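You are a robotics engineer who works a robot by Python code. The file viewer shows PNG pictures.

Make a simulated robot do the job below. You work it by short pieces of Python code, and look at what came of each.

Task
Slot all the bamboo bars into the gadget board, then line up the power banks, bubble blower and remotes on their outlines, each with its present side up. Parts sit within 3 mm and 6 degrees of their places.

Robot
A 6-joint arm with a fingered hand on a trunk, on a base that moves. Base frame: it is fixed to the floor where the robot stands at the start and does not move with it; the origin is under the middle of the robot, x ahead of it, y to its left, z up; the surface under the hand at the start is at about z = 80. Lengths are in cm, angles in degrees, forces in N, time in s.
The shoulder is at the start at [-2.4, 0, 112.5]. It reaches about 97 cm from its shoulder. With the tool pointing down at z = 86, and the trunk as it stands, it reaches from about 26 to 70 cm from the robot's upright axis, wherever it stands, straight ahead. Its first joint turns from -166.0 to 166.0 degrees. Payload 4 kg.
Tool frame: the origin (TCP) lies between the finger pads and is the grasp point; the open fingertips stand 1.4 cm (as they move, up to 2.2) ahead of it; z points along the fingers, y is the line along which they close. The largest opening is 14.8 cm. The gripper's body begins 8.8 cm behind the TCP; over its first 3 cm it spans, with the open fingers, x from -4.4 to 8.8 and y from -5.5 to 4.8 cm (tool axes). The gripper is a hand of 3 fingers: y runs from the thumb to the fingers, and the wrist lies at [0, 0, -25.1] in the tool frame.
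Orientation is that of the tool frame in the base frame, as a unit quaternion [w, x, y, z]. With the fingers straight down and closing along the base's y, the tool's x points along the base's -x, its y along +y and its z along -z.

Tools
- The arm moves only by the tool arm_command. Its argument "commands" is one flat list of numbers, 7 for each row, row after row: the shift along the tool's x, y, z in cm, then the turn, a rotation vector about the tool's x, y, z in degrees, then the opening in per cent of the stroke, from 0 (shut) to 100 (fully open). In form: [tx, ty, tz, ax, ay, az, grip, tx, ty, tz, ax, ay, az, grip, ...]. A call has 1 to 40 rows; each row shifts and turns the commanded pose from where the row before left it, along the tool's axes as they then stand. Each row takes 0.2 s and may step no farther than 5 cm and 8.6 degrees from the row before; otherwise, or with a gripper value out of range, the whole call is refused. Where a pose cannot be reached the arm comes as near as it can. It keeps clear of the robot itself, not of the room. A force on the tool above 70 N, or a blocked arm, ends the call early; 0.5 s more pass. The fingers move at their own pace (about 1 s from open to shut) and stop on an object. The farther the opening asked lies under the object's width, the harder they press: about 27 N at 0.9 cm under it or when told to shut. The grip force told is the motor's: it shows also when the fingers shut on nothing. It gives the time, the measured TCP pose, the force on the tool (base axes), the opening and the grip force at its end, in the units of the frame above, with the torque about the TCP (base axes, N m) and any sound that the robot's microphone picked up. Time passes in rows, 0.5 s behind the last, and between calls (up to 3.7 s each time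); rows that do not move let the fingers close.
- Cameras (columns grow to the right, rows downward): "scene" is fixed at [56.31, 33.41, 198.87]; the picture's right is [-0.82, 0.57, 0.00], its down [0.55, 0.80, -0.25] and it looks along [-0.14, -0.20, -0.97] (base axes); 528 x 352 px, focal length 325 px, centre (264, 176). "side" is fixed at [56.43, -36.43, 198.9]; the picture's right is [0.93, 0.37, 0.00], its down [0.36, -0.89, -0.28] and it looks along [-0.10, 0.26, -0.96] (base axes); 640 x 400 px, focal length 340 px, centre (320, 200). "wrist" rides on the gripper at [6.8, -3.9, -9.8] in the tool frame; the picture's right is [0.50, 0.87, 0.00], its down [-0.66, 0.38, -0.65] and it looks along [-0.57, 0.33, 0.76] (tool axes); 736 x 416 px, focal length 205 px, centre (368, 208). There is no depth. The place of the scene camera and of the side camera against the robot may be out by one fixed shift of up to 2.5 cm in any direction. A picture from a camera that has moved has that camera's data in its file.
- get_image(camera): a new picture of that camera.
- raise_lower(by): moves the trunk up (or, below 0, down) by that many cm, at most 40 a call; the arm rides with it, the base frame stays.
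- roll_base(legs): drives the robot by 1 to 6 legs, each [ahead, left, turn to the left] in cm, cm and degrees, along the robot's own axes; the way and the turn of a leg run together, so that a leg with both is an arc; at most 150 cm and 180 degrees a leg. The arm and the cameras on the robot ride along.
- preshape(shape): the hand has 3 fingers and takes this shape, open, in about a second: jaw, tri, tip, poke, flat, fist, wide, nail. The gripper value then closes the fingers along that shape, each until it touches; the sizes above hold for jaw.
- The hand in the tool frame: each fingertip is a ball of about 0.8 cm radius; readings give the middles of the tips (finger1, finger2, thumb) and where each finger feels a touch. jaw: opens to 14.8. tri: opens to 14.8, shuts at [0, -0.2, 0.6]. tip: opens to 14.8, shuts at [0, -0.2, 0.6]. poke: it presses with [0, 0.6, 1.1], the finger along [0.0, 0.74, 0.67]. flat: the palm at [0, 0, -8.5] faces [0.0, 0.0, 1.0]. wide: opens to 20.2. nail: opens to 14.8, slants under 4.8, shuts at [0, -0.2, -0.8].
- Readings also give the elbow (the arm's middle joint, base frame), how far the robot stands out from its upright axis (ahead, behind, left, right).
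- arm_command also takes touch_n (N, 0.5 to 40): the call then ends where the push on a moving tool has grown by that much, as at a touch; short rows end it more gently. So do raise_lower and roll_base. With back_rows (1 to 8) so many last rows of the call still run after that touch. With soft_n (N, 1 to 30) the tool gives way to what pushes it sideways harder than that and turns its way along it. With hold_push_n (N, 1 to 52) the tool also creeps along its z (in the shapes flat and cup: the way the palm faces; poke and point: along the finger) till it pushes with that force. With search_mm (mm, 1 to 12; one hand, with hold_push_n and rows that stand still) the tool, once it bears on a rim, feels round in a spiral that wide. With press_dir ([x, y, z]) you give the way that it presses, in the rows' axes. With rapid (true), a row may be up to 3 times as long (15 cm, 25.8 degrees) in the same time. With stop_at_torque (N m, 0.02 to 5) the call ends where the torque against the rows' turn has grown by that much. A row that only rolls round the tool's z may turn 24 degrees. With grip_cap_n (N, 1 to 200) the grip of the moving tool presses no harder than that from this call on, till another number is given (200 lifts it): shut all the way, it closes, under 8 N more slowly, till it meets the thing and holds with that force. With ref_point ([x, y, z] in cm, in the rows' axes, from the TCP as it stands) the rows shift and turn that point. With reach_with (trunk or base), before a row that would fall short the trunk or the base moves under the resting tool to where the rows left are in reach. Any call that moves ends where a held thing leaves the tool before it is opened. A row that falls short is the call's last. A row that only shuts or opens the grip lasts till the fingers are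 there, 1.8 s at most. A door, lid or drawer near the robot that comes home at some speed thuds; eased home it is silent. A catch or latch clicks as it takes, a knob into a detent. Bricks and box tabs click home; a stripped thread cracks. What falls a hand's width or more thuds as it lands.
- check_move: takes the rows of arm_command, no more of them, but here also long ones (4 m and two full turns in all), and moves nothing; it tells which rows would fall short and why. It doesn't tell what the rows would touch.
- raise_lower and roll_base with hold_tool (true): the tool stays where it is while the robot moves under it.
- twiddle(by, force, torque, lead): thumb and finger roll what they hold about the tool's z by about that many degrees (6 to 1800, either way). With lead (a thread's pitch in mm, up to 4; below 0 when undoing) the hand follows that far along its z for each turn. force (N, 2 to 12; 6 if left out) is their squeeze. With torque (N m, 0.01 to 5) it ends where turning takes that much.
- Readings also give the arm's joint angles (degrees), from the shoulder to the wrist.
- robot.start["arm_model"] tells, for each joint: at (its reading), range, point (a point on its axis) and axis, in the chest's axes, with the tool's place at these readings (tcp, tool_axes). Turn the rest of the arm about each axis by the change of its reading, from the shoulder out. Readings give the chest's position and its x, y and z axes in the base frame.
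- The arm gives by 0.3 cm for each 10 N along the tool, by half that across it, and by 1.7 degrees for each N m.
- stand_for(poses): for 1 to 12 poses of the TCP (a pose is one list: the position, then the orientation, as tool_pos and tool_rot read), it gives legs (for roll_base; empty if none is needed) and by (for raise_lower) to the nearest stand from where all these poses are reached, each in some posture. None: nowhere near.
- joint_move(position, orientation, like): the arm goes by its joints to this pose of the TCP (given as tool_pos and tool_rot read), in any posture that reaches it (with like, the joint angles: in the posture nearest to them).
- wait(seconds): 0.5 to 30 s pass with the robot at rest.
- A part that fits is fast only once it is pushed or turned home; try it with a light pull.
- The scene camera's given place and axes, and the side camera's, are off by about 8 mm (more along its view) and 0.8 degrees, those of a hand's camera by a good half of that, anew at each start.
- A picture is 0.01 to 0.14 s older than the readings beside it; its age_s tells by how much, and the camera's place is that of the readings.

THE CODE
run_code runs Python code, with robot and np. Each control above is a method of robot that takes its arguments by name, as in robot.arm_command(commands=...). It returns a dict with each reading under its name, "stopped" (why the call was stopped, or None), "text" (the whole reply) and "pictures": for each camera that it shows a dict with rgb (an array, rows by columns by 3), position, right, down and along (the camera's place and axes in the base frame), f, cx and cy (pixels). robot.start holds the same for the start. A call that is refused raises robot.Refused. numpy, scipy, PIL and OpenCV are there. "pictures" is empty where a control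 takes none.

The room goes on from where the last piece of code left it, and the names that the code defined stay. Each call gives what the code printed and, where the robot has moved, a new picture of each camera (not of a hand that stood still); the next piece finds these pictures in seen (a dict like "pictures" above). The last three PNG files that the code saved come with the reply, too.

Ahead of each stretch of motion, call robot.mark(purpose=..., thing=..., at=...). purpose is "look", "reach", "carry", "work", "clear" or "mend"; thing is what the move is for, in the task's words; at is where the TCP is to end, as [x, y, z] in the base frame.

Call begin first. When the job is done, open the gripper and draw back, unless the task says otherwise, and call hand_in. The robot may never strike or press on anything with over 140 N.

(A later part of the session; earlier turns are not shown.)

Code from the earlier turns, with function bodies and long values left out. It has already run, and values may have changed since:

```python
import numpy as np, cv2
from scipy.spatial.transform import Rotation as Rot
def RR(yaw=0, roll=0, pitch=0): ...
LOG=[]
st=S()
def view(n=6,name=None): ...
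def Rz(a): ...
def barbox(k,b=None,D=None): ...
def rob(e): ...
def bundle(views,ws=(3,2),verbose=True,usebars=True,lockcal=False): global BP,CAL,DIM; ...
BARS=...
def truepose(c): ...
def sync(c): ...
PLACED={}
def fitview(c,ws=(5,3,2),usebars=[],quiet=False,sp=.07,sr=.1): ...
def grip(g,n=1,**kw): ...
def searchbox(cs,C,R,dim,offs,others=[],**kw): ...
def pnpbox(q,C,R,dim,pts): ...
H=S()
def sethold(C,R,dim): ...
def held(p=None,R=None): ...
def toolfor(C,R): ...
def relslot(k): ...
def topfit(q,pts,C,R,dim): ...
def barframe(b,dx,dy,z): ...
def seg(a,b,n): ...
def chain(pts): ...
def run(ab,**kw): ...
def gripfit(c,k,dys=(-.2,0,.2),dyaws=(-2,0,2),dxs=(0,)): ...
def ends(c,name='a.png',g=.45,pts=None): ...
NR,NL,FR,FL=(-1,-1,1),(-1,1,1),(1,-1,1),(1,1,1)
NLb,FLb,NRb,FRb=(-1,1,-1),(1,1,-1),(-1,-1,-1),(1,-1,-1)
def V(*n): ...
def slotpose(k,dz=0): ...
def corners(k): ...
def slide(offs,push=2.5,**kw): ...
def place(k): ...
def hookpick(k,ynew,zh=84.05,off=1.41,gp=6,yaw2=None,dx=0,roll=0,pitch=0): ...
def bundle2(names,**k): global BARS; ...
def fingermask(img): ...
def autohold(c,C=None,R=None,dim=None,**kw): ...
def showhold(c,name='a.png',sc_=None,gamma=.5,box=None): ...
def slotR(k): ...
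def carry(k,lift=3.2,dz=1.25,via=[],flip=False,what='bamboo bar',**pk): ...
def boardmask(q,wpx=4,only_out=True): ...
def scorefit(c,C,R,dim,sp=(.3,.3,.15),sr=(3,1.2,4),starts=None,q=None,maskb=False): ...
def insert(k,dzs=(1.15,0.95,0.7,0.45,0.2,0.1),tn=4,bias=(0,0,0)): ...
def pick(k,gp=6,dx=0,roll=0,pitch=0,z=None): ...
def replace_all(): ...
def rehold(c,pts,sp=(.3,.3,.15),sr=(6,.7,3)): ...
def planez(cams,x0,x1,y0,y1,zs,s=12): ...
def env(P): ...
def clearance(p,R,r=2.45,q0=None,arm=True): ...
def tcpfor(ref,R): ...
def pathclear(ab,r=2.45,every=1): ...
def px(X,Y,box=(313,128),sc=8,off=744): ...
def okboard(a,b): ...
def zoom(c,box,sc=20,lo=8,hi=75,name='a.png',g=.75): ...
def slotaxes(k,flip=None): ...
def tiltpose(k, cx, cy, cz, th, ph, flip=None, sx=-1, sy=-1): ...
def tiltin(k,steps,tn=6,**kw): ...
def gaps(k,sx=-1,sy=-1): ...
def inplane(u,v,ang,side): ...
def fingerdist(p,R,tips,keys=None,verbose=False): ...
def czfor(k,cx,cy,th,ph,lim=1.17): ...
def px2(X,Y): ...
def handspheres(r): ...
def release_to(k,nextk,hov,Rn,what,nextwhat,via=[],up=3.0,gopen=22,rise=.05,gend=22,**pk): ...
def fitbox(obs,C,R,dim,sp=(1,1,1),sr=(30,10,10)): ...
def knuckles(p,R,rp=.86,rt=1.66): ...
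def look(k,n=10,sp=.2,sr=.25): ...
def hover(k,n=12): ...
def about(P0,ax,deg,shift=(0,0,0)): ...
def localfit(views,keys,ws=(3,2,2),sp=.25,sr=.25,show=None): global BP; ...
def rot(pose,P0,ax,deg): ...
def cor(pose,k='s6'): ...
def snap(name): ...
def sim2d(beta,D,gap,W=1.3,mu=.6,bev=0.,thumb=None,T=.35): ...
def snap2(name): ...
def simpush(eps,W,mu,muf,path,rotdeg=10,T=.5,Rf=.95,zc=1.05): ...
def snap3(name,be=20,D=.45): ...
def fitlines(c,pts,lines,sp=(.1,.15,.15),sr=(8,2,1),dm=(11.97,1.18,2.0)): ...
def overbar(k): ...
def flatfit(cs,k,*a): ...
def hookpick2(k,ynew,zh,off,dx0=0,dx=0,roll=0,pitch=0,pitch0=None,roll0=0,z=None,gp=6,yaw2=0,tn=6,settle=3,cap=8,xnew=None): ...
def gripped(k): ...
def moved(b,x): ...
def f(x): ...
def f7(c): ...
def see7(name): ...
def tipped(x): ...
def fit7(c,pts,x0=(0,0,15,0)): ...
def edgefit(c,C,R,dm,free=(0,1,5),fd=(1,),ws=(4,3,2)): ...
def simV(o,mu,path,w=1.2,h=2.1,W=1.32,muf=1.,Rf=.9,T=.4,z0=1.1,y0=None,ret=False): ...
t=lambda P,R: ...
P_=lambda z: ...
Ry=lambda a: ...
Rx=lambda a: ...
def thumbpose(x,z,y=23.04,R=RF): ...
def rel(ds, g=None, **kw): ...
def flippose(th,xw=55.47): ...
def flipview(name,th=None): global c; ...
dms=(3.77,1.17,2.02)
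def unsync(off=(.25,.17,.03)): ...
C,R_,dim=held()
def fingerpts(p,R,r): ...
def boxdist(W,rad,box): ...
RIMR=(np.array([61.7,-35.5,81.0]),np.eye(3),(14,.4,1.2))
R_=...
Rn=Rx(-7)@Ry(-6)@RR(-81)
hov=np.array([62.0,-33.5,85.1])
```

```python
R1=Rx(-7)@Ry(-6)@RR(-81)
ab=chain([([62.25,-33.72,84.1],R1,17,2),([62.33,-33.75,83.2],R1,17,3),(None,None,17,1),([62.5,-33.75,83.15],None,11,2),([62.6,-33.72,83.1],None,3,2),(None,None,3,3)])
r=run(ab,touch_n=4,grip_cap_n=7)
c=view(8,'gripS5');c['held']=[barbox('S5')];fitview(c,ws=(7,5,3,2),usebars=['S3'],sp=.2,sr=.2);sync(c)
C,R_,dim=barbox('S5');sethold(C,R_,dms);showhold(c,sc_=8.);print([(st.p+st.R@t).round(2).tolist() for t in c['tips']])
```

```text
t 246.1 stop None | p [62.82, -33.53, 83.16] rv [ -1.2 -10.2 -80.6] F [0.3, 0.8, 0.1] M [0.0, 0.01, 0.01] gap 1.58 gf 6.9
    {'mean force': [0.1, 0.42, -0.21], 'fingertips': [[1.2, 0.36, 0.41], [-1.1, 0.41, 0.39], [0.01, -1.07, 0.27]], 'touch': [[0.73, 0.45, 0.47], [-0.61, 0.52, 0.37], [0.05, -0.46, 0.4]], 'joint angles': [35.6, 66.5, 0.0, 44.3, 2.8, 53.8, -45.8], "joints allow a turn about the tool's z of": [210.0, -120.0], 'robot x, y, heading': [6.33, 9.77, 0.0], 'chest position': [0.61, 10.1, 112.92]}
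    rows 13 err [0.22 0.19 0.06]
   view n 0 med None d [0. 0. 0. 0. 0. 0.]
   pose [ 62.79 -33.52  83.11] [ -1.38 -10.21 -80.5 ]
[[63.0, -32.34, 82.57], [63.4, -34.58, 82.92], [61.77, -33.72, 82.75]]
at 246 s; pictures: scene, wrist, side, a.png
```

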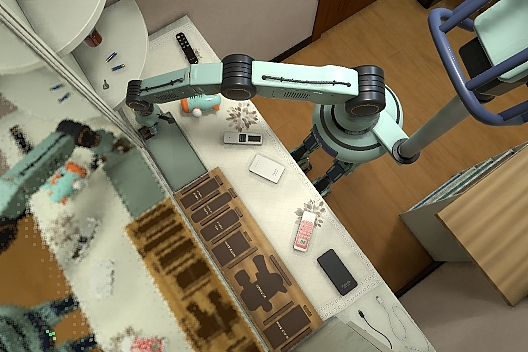

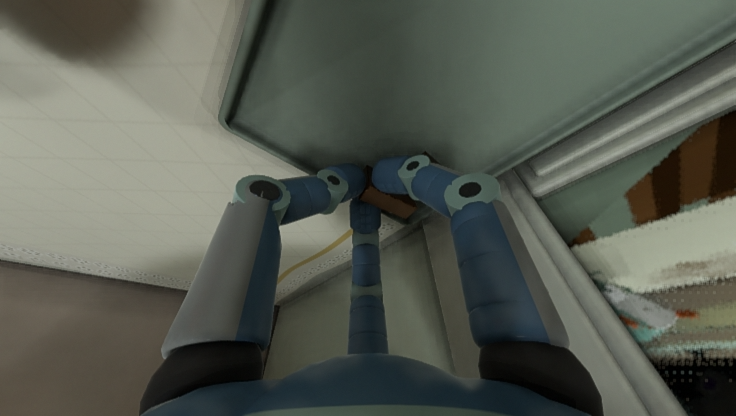

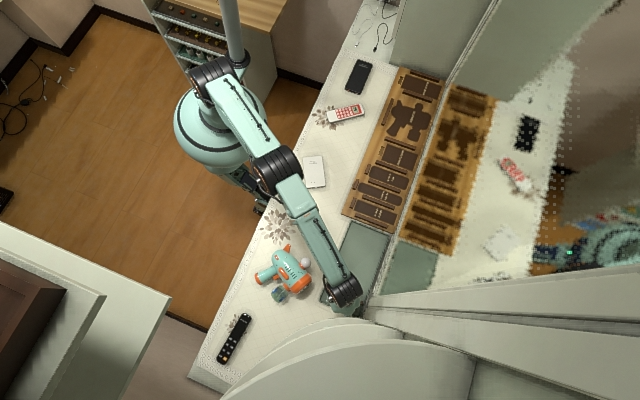

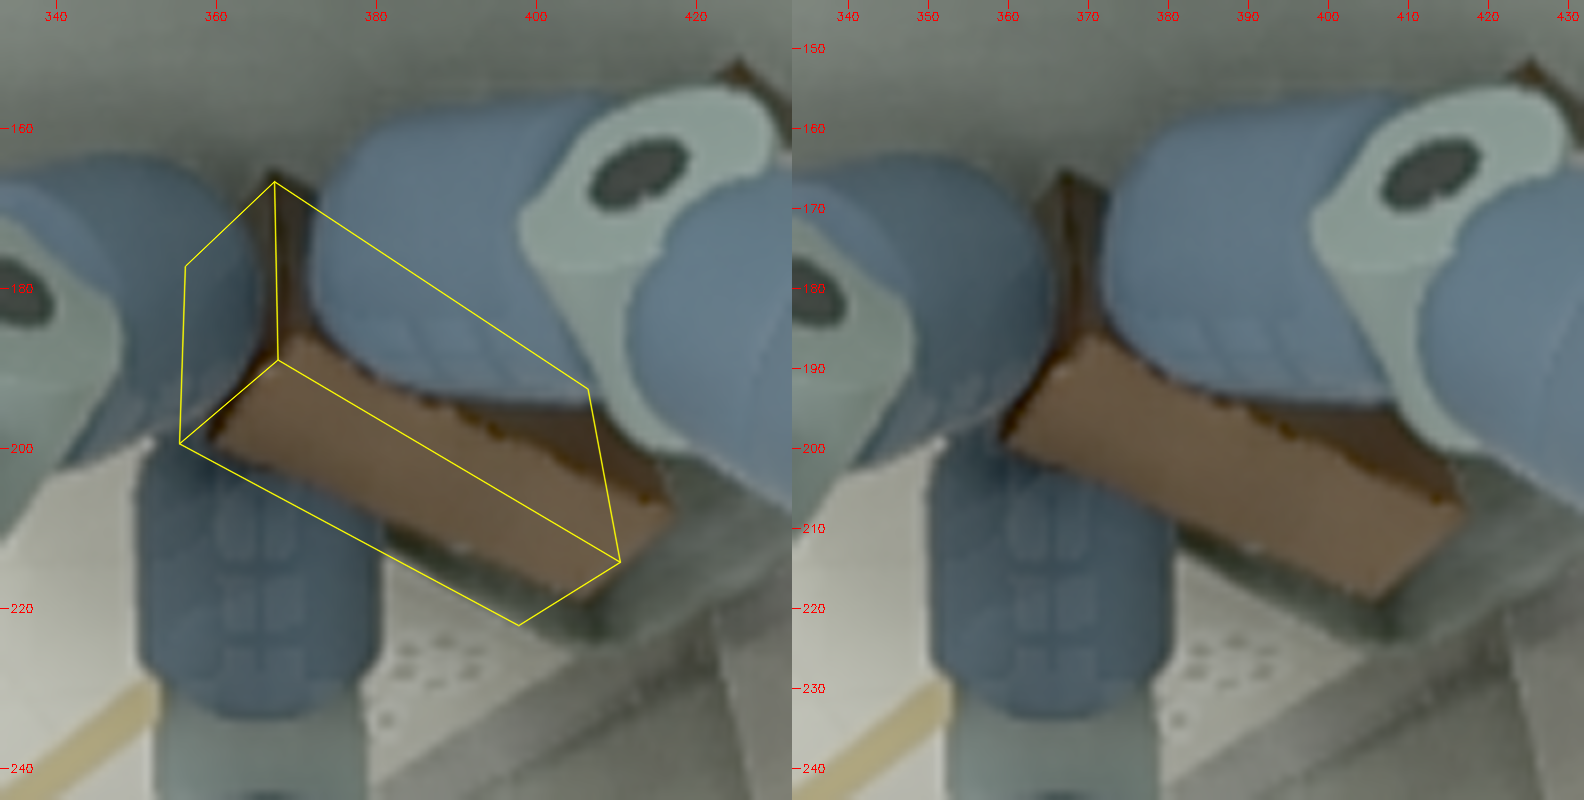

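```python
del BARS['S5'];unsync((.2,.22,.03))
robot.mark(purpose='carry',thing='short bamboo bar',at=[56.1,21.4,83.3])
r=rel([(0,0,.3),(-.1,.05,.9),(-.5,.2,1.8),(-1.3,.8,2.7),(-2.0,2.2,3.2),(-2.3,3.4,3.4)])
c=view(12,'liftS5');c['held']=[held()];fitview(c,ws=(7,5,3,2),usebars=list(BARS),sp=.2,sr=.2);sync(c)
showhold(c,sc_=8.)
```

```text
t 247.8 stop None | p [60.26, -30.1, 86.63] rv [ -1.4 -10.  -80.5] F [0.2, -0.6, 0.0] M [0.01, 0.02, -0.03] gap 1.58 gf 7.1
    {'fingertips': [[1.23, 0.52, 0.37], [-1.25, 0.39, 0.38], [0.01, -1.07, 0.27]], 'touch': [[0.62, 0.39, 0.38], [-0.55, 0.62, 0.45], [0.0, -0.39, 0.37]], 'joint angles': [34.7, 55.2, 0.0, 61.8, 2.7, 47.7, -45.1], "joints allow a turn about the tool's z of": [210.0, -120.0], 'robot x, y, heading': [6.33, 9.77, 0.0], 'chest position': [0.61, 10.1, 112.92]}
    rows 6 err [-0.06  0.25  0.1 ]
   view n 2 med 0.1 d [-0.06 -0.12  0.01 -0.01  0.   -0.02]
   pose [ 60.23 -30.23  86.59] [ -1.47  -9.98 -80.46]
at 248 s; pictures: scene, wrist, side, a.png
```

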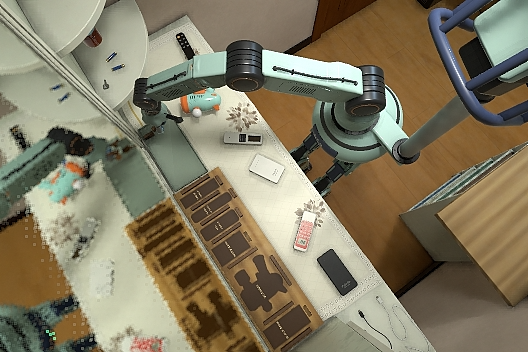

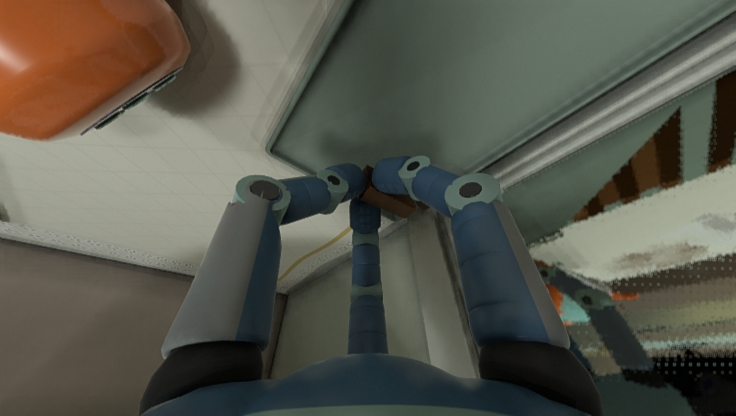

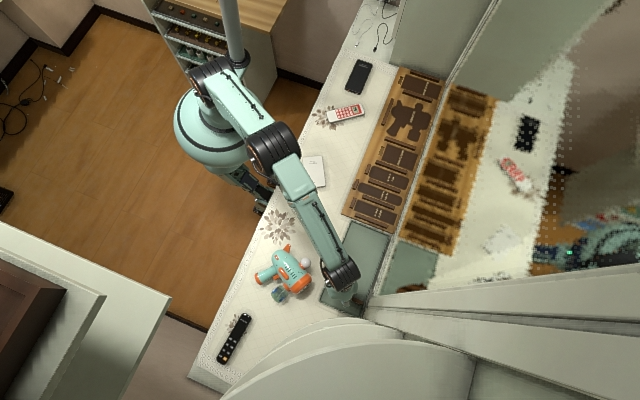

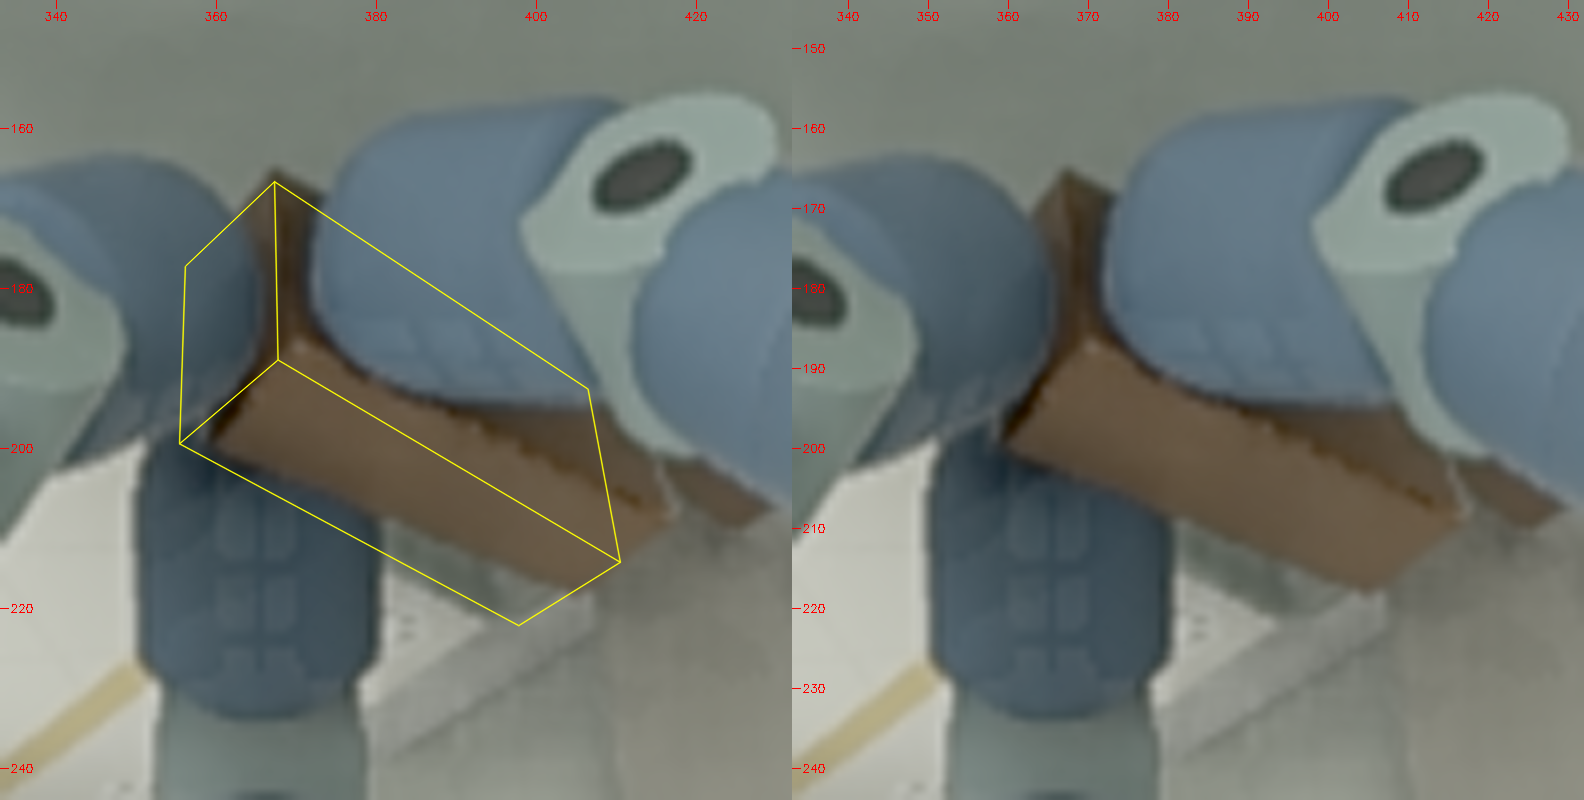

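```python
Hs=(H.t.copy(),H.R.copy())
for sp in((.5,.4,.4),(.5,.4,.08)):
    H.t,H.R=Hs[0].copy(),Hs[1].copy()
    fitlines(c,[(NLb,(367.2,164.7)),(NR,(358.5,199.2)),(NL,(369.3,184.9)),(FR,(405.8,219)),(FL,(417.5,208.3))],[(NR,FR,(380,208.6)),(NR,FR,(395,214.8)),(NL,FL,(400,200.3))],sp=sp,sr=(8,8,8),dm=dms)
    C,R_,_=held();print((C-st.p).round(2),Rot.from_matrix(R_).as_rotvec(degrees=True).round(1),[(R_.T@(st.p+st.R@t-C)).round(2).tolist() for t in c['tips']],[(R_.T@(st.p+st.R@np.array(t)-C)).round(2).tolist() for t in st.r['touch']])
showhold(c,sc_=8.)
```

```text
res [-0.5  0.3 -0.2 -0.4  0.1  0.6 -0.2  0.3  0.2  0.5 -0.6 -0.1 -0.1]
[ 1.52  0.18 -1.17] [-5.8  0.4  5.1] [[-1.07, 1.09, 0.78], [-1.03, -1.39, 0.85], [-2.58, -0.23, 0.76]] [[-1.16, 0.48, 0.78], [-0.84, -0.68, 0.78], [-1.89, -0.2, 0.73]]
   res [-0.3  0.7 -0.1 -0.5  0.   0.6 -0.3  0.2 -0.1  0.4 -0.8 -0.3 -0. ]
[ 1.59  0.11 -1.26] [-5.8 -0.2  5.5] [[-1.12, 1.17, 0.89], [-1.1, -1.32, 0.96], [-2.64, -0.15, 0.88]] [[-1.21, 0.55, 0.89], [-0.91, -0.61, 0.88], [-1.95, -0.12, 0.85]]
at 248 s; pictures: a.png
```

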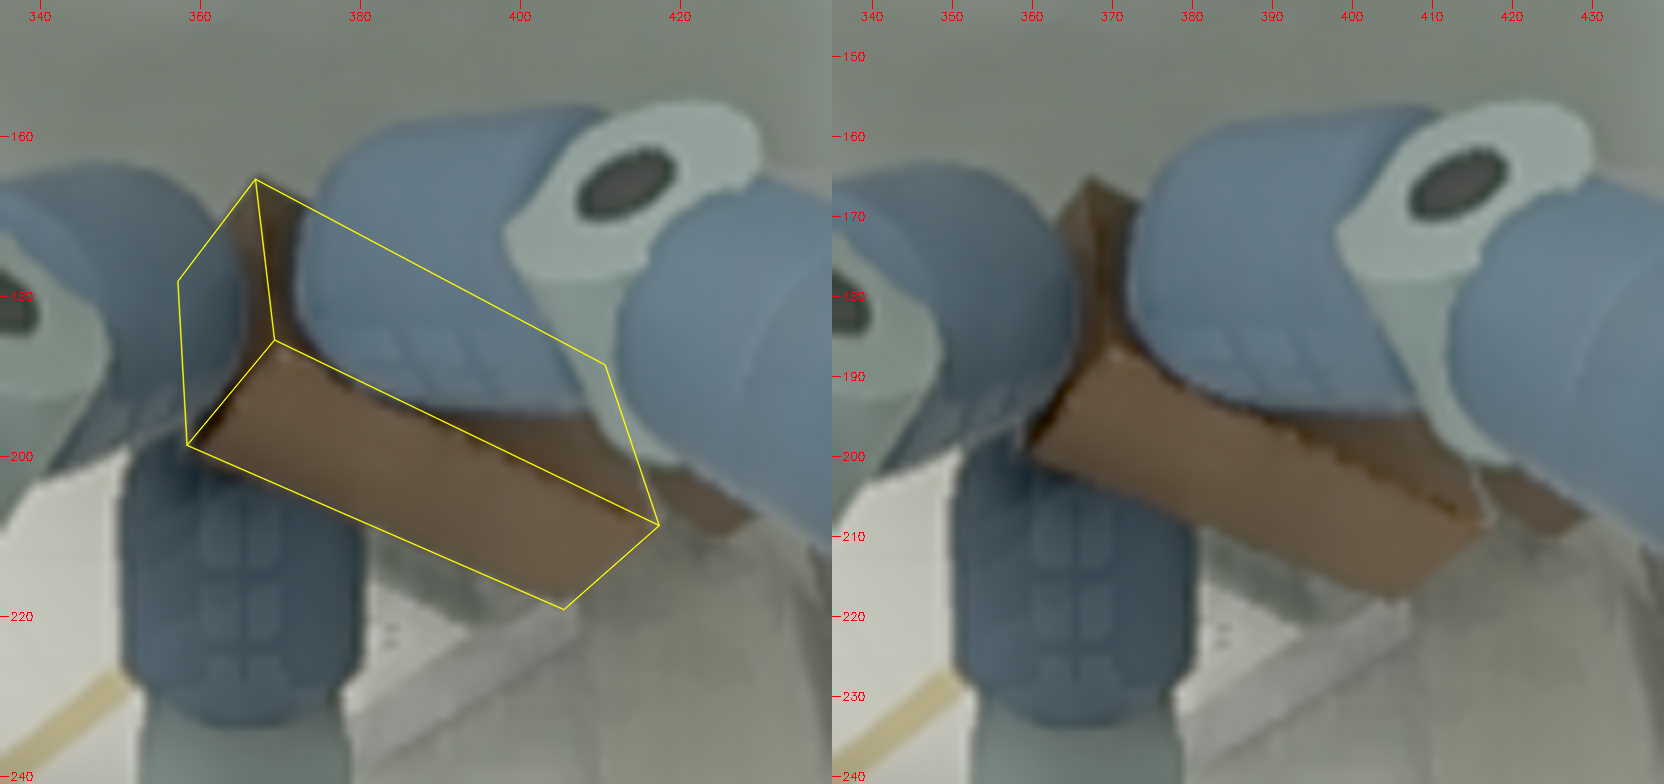

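```python
C,R_,_=held();sethold(C+[-.015,.015,.02],R_,dms)
for k in('t3','t4'):
  for fl in(0,180):
    Cs,Rs=slotpose(k,.35);pt,Rt=toolfor(Cs,Rs@Rz(fl))
    o=[]
    for rr in(1.2,2.1):
        F=fingerpts(pt,Rt,rr);o.append([round(min(boxdist(W,rad,bx) for bx in PLACED.values()),2) for W,rad in F])
    print(k,fl,pt.round(2),fingerdist(pt,Rt,c['tips']),o,[round(float((pt+Rt@t)[2]),2) for t in c['tips']],clearance(pt,Rt,2.1)[0])
```

```text
t3 0 [56.18 21.47 83.45] [(3.58, 's3', 0), (3.56, 's3', 0), (1.11, 's3', 9)] [[2.83, 2.94, -0.12], [3.41, 3.43, -0.65]] [83.08, 83.15, 83.08] {}
t3 180 [55.98 24.65 83.45] [(3.5, 's4', 0), (3.61, 's4', 0), (1.09, 's4', 9)] [[2.75, 2.97, -0.14], [3.15, 3.64, -0.67]] [83.08, 83.15, 83.08] {}
t4 0 [53.17 53.72 83.45] [(4.91, 's5', 0), (3.55, 's5', 0), (2.43, 's5', 8)] [[4.09, 2.92, 1.29], [4.95, 3.27, 1.15]] [83.08, 83.15, 83.08] {'cabinet': (5.2, 'hand')}
t4 180 [52.98 56.89 83.45] [(3.53, 's6', 0), (5.02, 's6', 0), (2.83, 's6', 7)] [[2.75, 4.26, 1.72], [2.97, 5.14, 1.69]] [83.08, 83.15, 83.08] {'cabinet': (-2.1, 'wrist')}
at 248 s; pictures: none, as the robot has not moved
```

```python
unsync((.2,.2,.03))
c=carry('t4',lift=0.1,dz=1.35,flip=False,what='short bamboo bar')
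```

```text
t 252.8 stop None | p [53.38, 53.96, 84.14] rv [ 5.3 -1.8  3.6] F [-0.1, 0.2, -0.8] M [-0.03, -0.01, -0.05] gap 1.57 gf 7.0
    {'fingertips': [[1.23, 0.52, 0.37], [-1.08, 0.55, 0.42], [-0.01, -1.03, 0.25]], 'touch': [[0.59, 0.42, 0.49], [-0.64, 0.52, 0.4], [0.02, -0.29, 0.34]], 'joint angles': [-40.2, 55.4, 0.0, 66.4, -2.5, 47.7, -52.2], "joints allow a turn about the tool's z of": [220.0, -120.0], 'robot x, y, heading': [6.33, 9.77, 0.0], 'chest position': [0.6, 10.1, 112.92]}
    rows 24 err [ 0.21  0.24 -0.31] [-0.2   0.07 -0.02]
   view n 25 med 0.1 d [-0.17 -0.19  0.06  0.06  0.04  0.03]
   pose [53.31 53.79 84.25] [ 5.36 -1.81  3.62]
   bar in slot axes [ 0.07 -0.13  1.15] [0.1 0.1 0. ]
   corners (x,y,z in slot; walls at 1.95, .65) [[-1.83, -0.73, 0.36], [-1.84, 0.47, 0.36], [1.97, -0.73, 0.35], [1.96, 0.47, 0.36]]
at 253 s; pictures: scene, wrist, side, a.png
```

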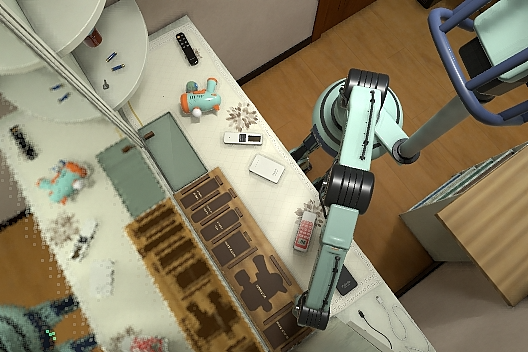

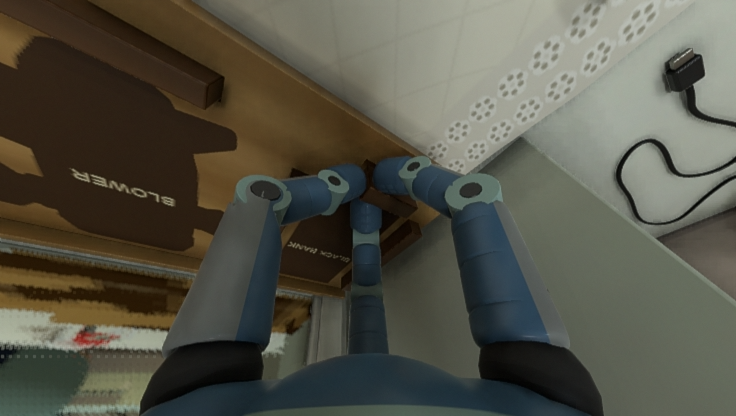

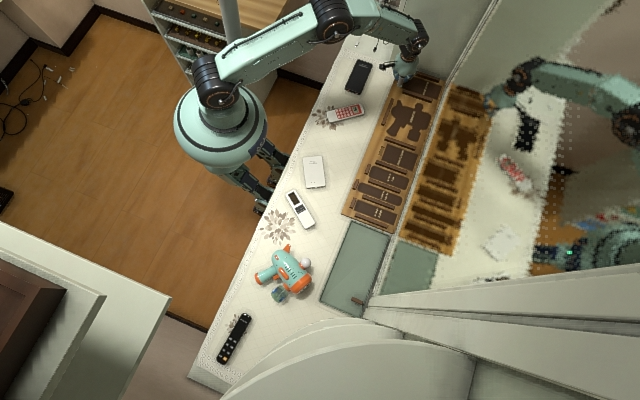

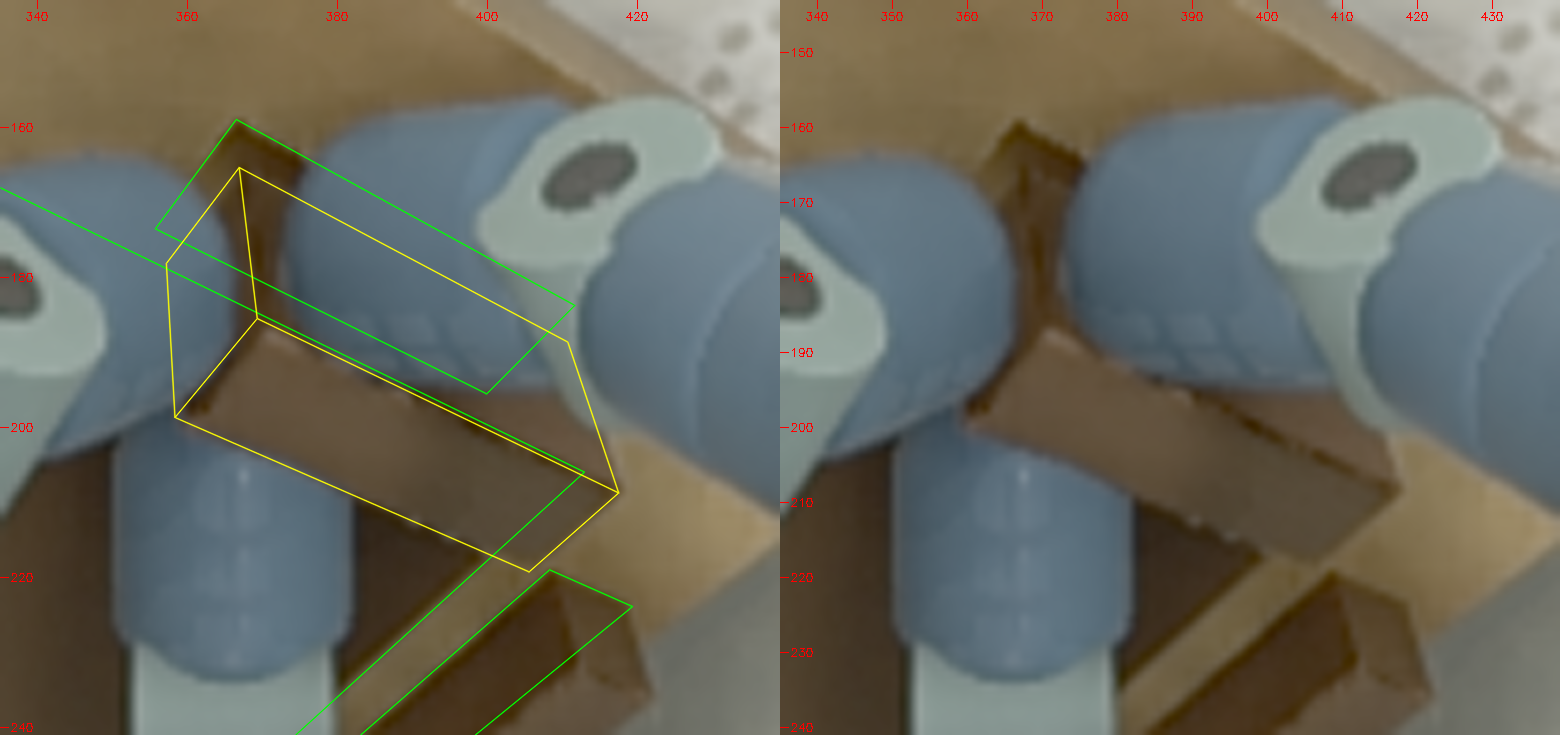

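```python
fitlines(c,[(NLb,(367.5,164.8)),(NR,(359.2,199.5)),(NL,(370,185.4)),(FR,(406.3,218.9)),(FL,(418.1,208.3))],[],sp=(.2,.2,.03),sr=(3,3,3),dm=dms)
relslot('t4')
c=insert('t4',dzs=(1.15,1.0,.85,.68,.48,.25),tn=3)
```

```text
res [-0.1  0.4 -0.1 -0.6  0.1  0.3 -0.  -0.1  0.1  0. ]
   bar in slot axes [ 0.09 -0.09  1.15] [0.5 0.9 0.2]
t 254.5 stop None | p [53.42, 53.87, 83.34] rv [ 6.2 -2.4  3.7] F [0.0, -0.2, -0.2] M [0.02, 0.01, 0.02] gap 1.57 gf 6.6
    {'fingertips': [[1.23, 0.52, 0.37], [-1.16, 0.53, 0.57], [-0.01, -1.03, 0.25]], 'touch': [[0.6, 0.47, 0.42], [-0.6, 0.53, 0.35], [0.03, -0.33, 0.4]], 'joint angles': [-40.0, 55.4, 0.0, 68.2, -2.2, 44.9, -52.6], "joints allow a turn about the tool's z of": [220.0, -120.0], 'robot x, y, heading': [6.33, 9.77, 0.0], 'chest position': [0.61, 10.1, 112.92]}
    rows 6 err [0.22 0.18 0.02]
   view n 28 med 0.08 d [-0.18 -0.17  0.02  0.08  0.07 -0.02]
   pose [53.23 53.64 83.37] [ 6.25 -2.37  3.7 ]
   bar in slot axes [-0.04 -0.02  0.3 ] [-0.   0.   0.3]
   tips z [83.0, 82.91, 83.01]
at 255 s; pictures: scene, wrist, side, a.png
```

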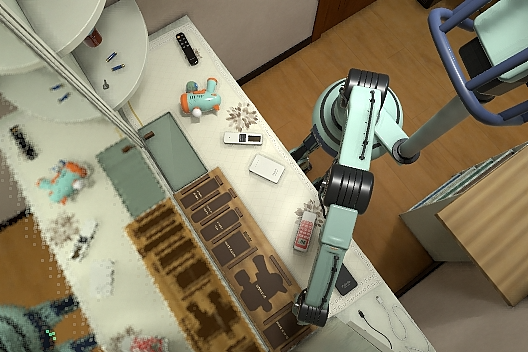

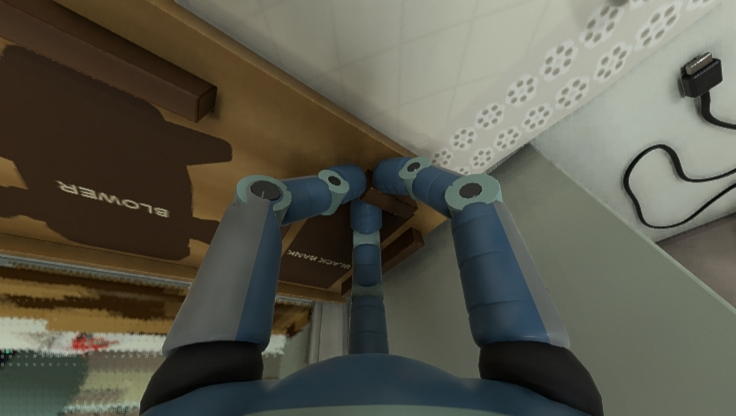

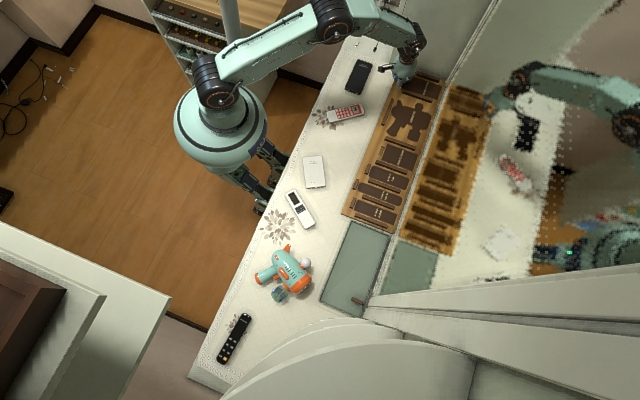

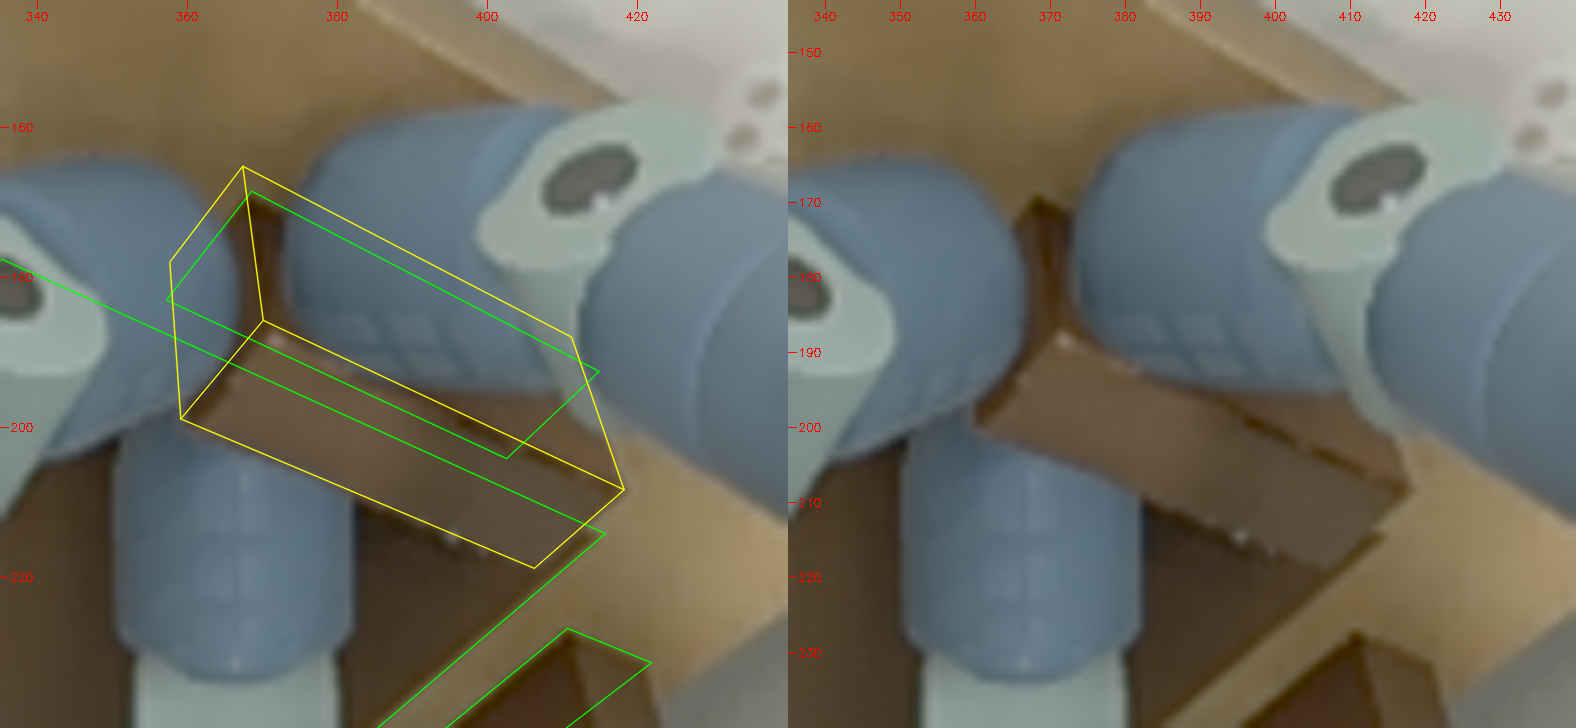

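```python
Rn=Rx(-7)@Ry(-3.5)@RR(-89);hov=np.array([64.5,-30.8,85.0])
pg=np.array([64.9,-30.9,83.2]);print(clearance(pg,Rn,2.2)[0],np.linalg.norm(pg-Rn[:,2]*25.1-[3.6,10.1,112.5]))
r=release_to('t4','S3',hov,Rn,'short bamboo bar','short bamboo bar',via=[([54,45,87.2],None,19),([62.5,-20,87.0],Rn,19)],gend=19,gopen=18,rise=.05)
c=overbar('S3')
```

```text
{'mirror': (1.2, 'hand'), 'shelf': (2.4, 'hand'), 'shelf2': (5.9, 'wrist')} 70.93511618682614
   path {'cabinet': (5.4, 'hand', 0), 'mirror': (1.6, 'hand', 22), 'shelf': (1.6, 'hand', 22), 'shelf2': (4.1, 'wrist', 22)}
t 260.7 stop None | p [64.36, -30.65, 84.96] rv [ -2.5  -8.  -89. ] F [0.1, -0.2, -0.2] M [0.01, -0.01, 0.02] gap 2.7 gf 0.0
    {'fingertips': [[1.93, 1.09, 0.62], [-1.79, 1.18, 0.56], [0.03, -2.11, 0.6]], 'joint angles': [32.7, 66.7, 0.0, 39.8, 0.3, 60.5, -33.2], "joints allow a turn about the tool's z of": [200.0, -140.0], 'robot x, y, heading': [6.33, 9.77, 0.0], 'chest position': [0.61, 10.1, 112.92]}
    rows 27 err [-0.14  0.15 -0.04]
   view n 0 med None d [0. 0. 0. 0. 0. 0.]
   pose [ 64.36 -30.66  84.96] [ -2.61  -7.97 -88.9 ]
   S3 [ 66.45 -30.7   -0.47] 17 0.34
[[65.46, -28.8, 84.18], [65.59, -32.48, 84.68], [62.29, -30.74, 84.23]]
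at 261 s; pictures: scene, wrist, side, a.png
```

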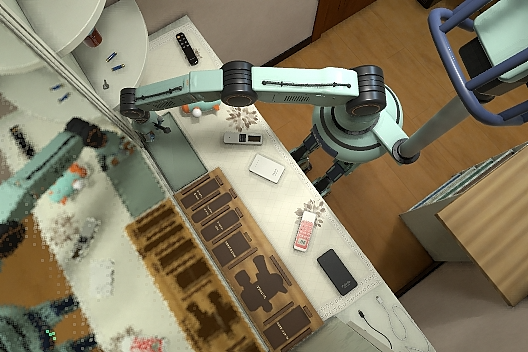

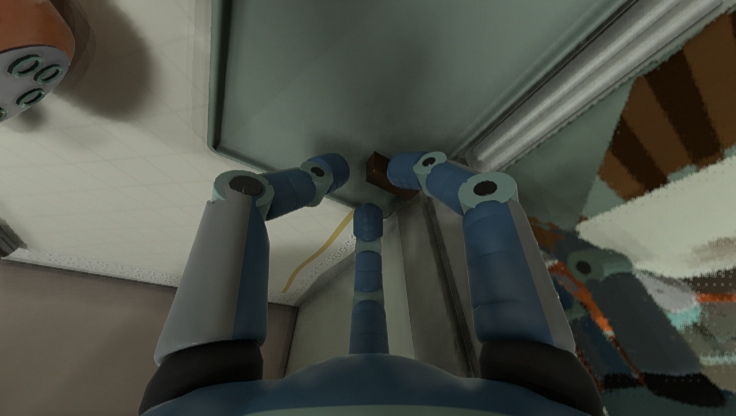

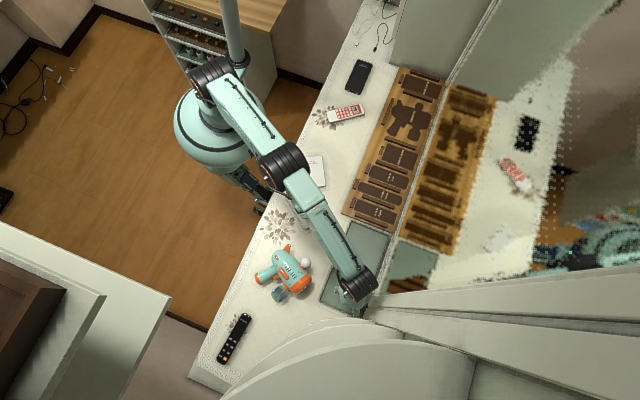

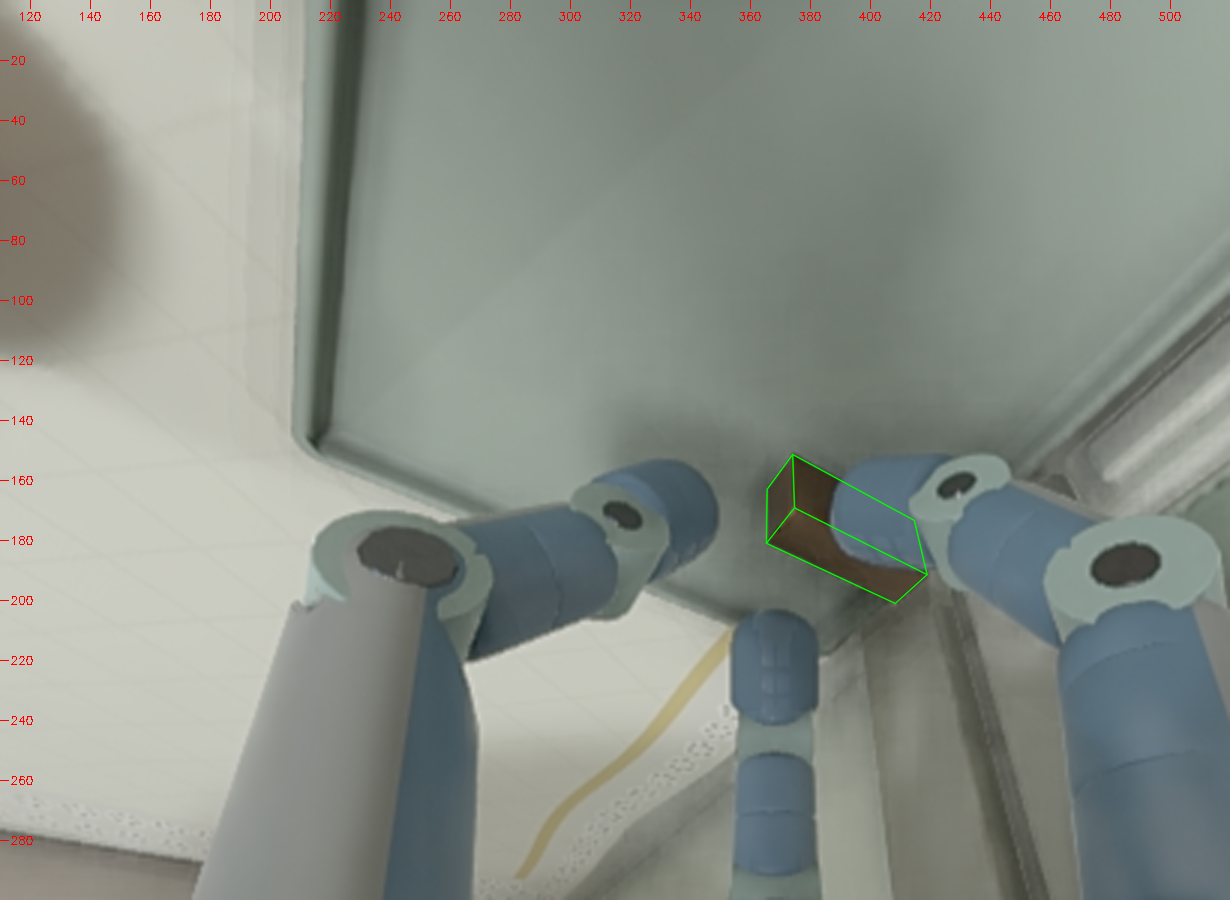

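```python
b=BARS['S3'];R1=Rx(-6.5)@Ry(-3.5)@RR(-90)
ab=chain([([64.9,b[1]+.05,84.1],R1,19,2),([65.08,b[1]+.05,83.22],R1,19,3),(None,None,19,1),(None,None,3,1),(None,None,3,3)])
r=run(ab,touch_n=4,grip_cap_n=7)
c=view(8,'gripS3');c['held']=[barbox('S3')]
C,R_,dim=barbox('S3');sethold(C,R_,dms);showhold(c,sc_=8.);print([(st.p+st.R@t).round(2).tolist() for t in c['tips']])
```

```text
t 263.7 stop None | p [64.89, -30.67, 83.28] rv [ -2.7  -8.  -89.5] F [-0.5, -1.0, 0.8] M [0.01, 0.01, -0.01] gap 1.17 gf 7.1
    {'mean force': [0.0, 0.13, 0.21], 'fingertips': [[1.08, 0.44, 0.52], [-1.14, 0.49, 0.45], [-0.02, -0.96, 0.42]], 'touch': [[0.51, 0.47, 0.52], [-0.62, 0.55, 0.53], [0.0, -0.39, 0.42]], 'joint angles': [32.3, 70.2, 0.0, 35.3, 0.1, 61.4, -32.2], "joints allow a turn about the tool's z of": [200.0, -140.0], 'robot x, y, heading': [6.33, 9.77, 0.0], 'chest position': [0.61, 10.1, 112.92]}
    rows 10 err [-0.19 -0.02  0.06]
[[65.36, -29.65, 82.66], [65.41, -31.85, 83.0], [63.96, -30.75, 82.81]]
at 264 s; pictures: scene, wrist, side, a.png
```

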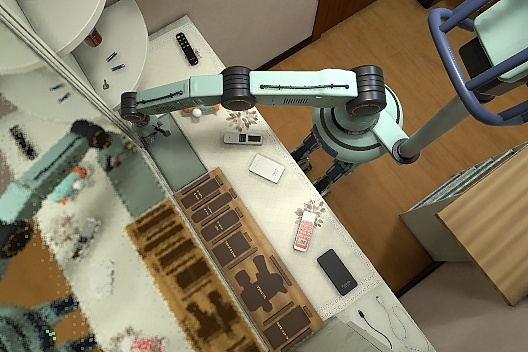

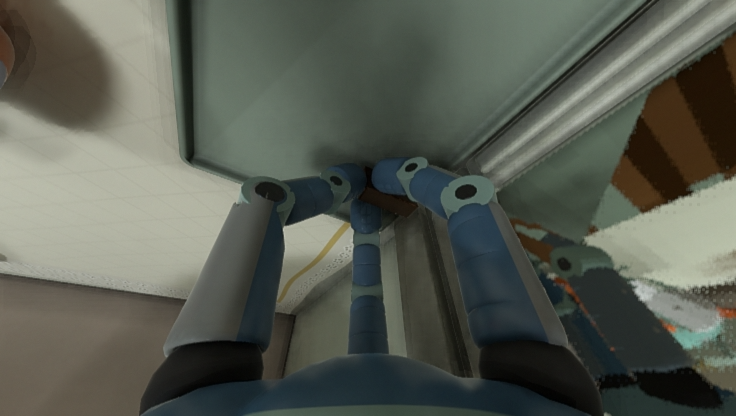

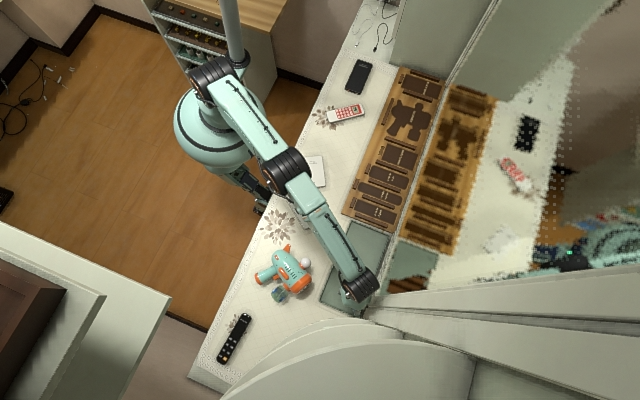

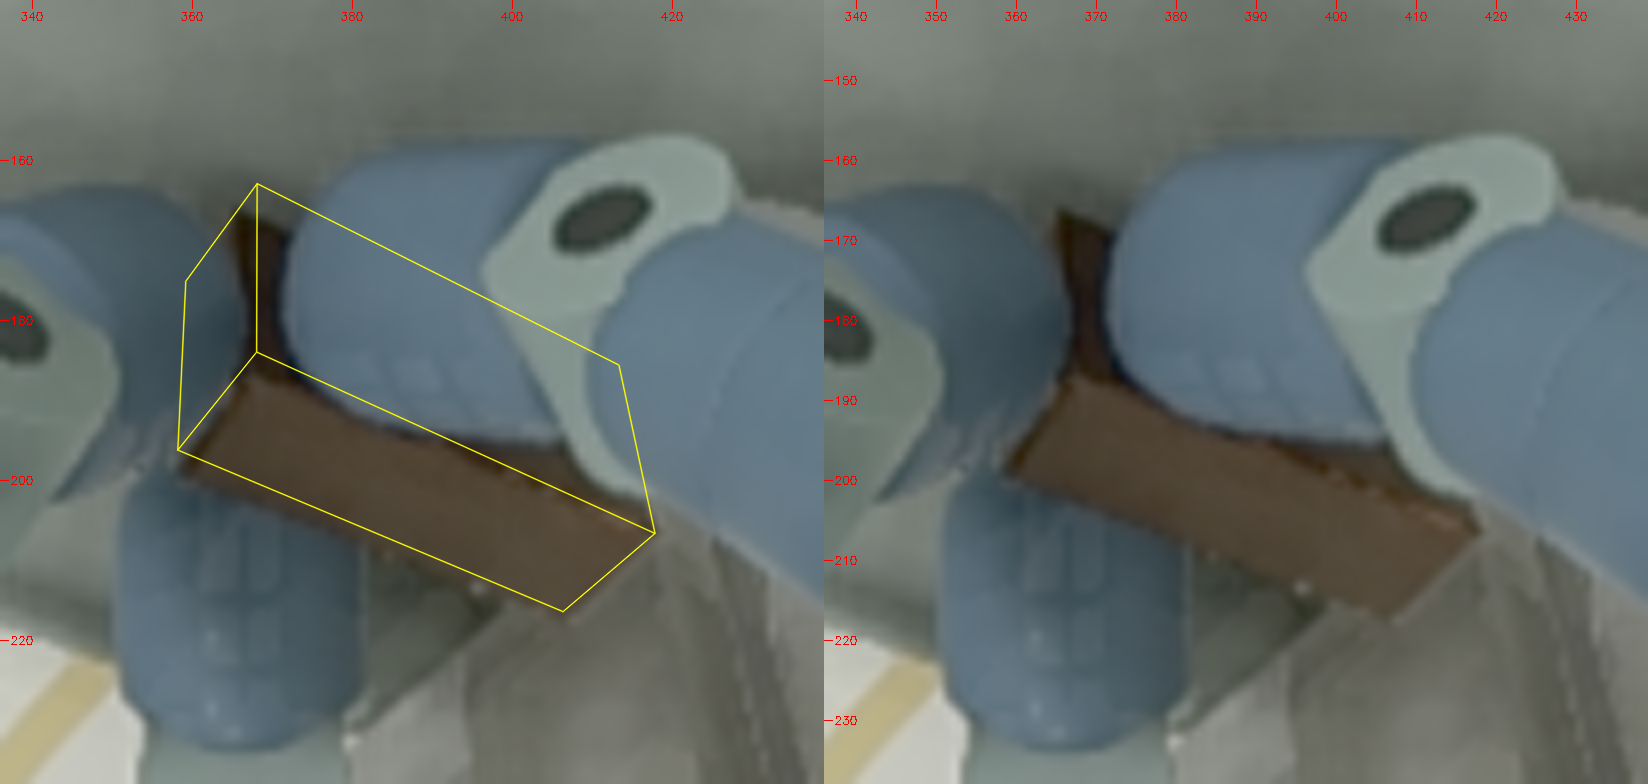

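```python
fitlines(c,[(NLb,(365.3,165.8)),(NR,(358.3,199.2)),(NL,(367.3,185.5)),(FR,(406.8,218)),(FL,(418.3,206.5))],[],sp=(.4,.4,.06),sr=(8,4,8),dm=dms)
C,R_,_=held();print((C-st.p).round(2),Rot.from_matrix(R_).as_rotvec(degrees=True).round(1),[(R_.T@(st.p+st.R@np.array(t)-C)).round(2).tolist() for t in st.r['touch']])
del BARS['S3'];unsync((.2,.2,.03))
for fl in(0,180):
    Cs,Rs=slotpose('t3',.4);pt,Rt=toolfor(Cs,Rs@Rz(fl));o=[]
    for rr in(1.0,1.68):
        F=fingerpts(pt,Rt,rr);o.append([round(min(boxdist(W,rad,bx) for bx in PLACED.values()),2) for W,rad in F])
    print(fl,pt.round(2),o,[round(float((pt+Rt@t)[2]),2) for t in c['tips']])
robot.mark(purpose='carry',thing='short bamboo bar',at=[56.1,21.5,83.5])
r=rel([(-.1,0,.3),(-.4,.05,.9),(-1.1,.4,1.8),(-2.0,1.4,2.7),(-2.6,3.0,3.2)])
assert sum(t is not None for t in r['touch'])>=2
unsync((.2,.2,.03))
c=carry('t3',lift=0.1,dz=1.4,flip=False,what='short bamboo bar')
```

```text
res [ 0.4  0.4 -0.3 -0.2  0.1  0.   0.2 -0.5 -0.4 -0. ]
[ 1.57 -0.17 -1.48] [-5.1  0.9  0.9] [[-1.08, 0.55, 0.96], [-1.01, -0.58, 0.99], [-1.95, 0.05, 1.01]]
0 [56.02 21.47 83.72] [[2.79, 2.73, 0.19], [3.25, 3.06, -0.11]] [83.21, 83.35, 83.23]
180 [56.14 24.66 83.72] [[2.72, 2.72, 0.17], [3.07, 3.16, -0.14]] [83.21, 83.35, 83.23]
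t 265.2 stop None | p [62.22, -27.7, 86.35] rv [ -2.7  -8.3 -89.6] F [-0.4, -0.5, 0.4] M [0.01, -0.02, -0.03] gap 1.2 gf 7.0
    {'fingertips': [[1.08, 0.44, 0.52], [-1.18, 0.62, 0.46], [-0.02, -0.96, 0.42]], 'touch': [[0.65, 0.54, 0.47], [-0.68, 0.52, 0.53], [-0.06, -0.36, 0.56]], 'joint angles': [31.5, 57.3, 0.0, 57.1, -0.1, 52.5, -31.4], "joints allow a turn about the tool's z of": [200.0, -140.0], 'robot x, y, heading': [6.33, 9.77, 0.0], 'chest position': [0.61, 10.1, 112.92]}
    rows 5 err [ 0.13  0.17 -0.1 ]
t 268.8 stop None | p [56.44, 21.83, 84.88] rv [ 4.7 -1.6 -1. ] F [0.3, 0.2, 0.2] M [0.0, -0.03, 0.01] gap 1.19 gf 6.7
    {'fingertips': [[1.11, 0.65, 0.48], [-1.18, 0.62, 0.46], [0.07, -0.97, 0.5]], 'touch': [[0.61, 0.59, 0.56], [-0.58, 0.58, 0.46], [0.06, -0.28, 0.49]], 'joint angles': [-10.5, 38.8, 0.0, 97.9, 5.4, 33.5, -83.1], "joints allow a turn about the tool's z of": [250.0, -90.0], 'robot x, y, heading': [6.33, 9.77, 0.0], 'chest position': [0.61, 10.1, 112.92]}
    rows 17 err [0.42 0.36 0.16] [ 0.44  0.13 -0.31]
   view n 86 med 0.09 d [-0.18 -0.38  0.06  0.02  0.1   0.06]
   pose [56.29 21.49 84.96] [ 4.68 -1.51 -0.89]
   bar in slot axes [ 0.04 -0.28  1.65] [ 0.2 -0.4 -0.2]
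   corners (x,y,z in slot; walls at 1.95, .65) [[-1.86, -0.87, 0.84], [-1.85, 0.33, 0.85], [1.94, -0.88, 0.87], [1.95, 0.32, 0.87]]
at 269 s; pictures: scene, wrist, side, a.png
```

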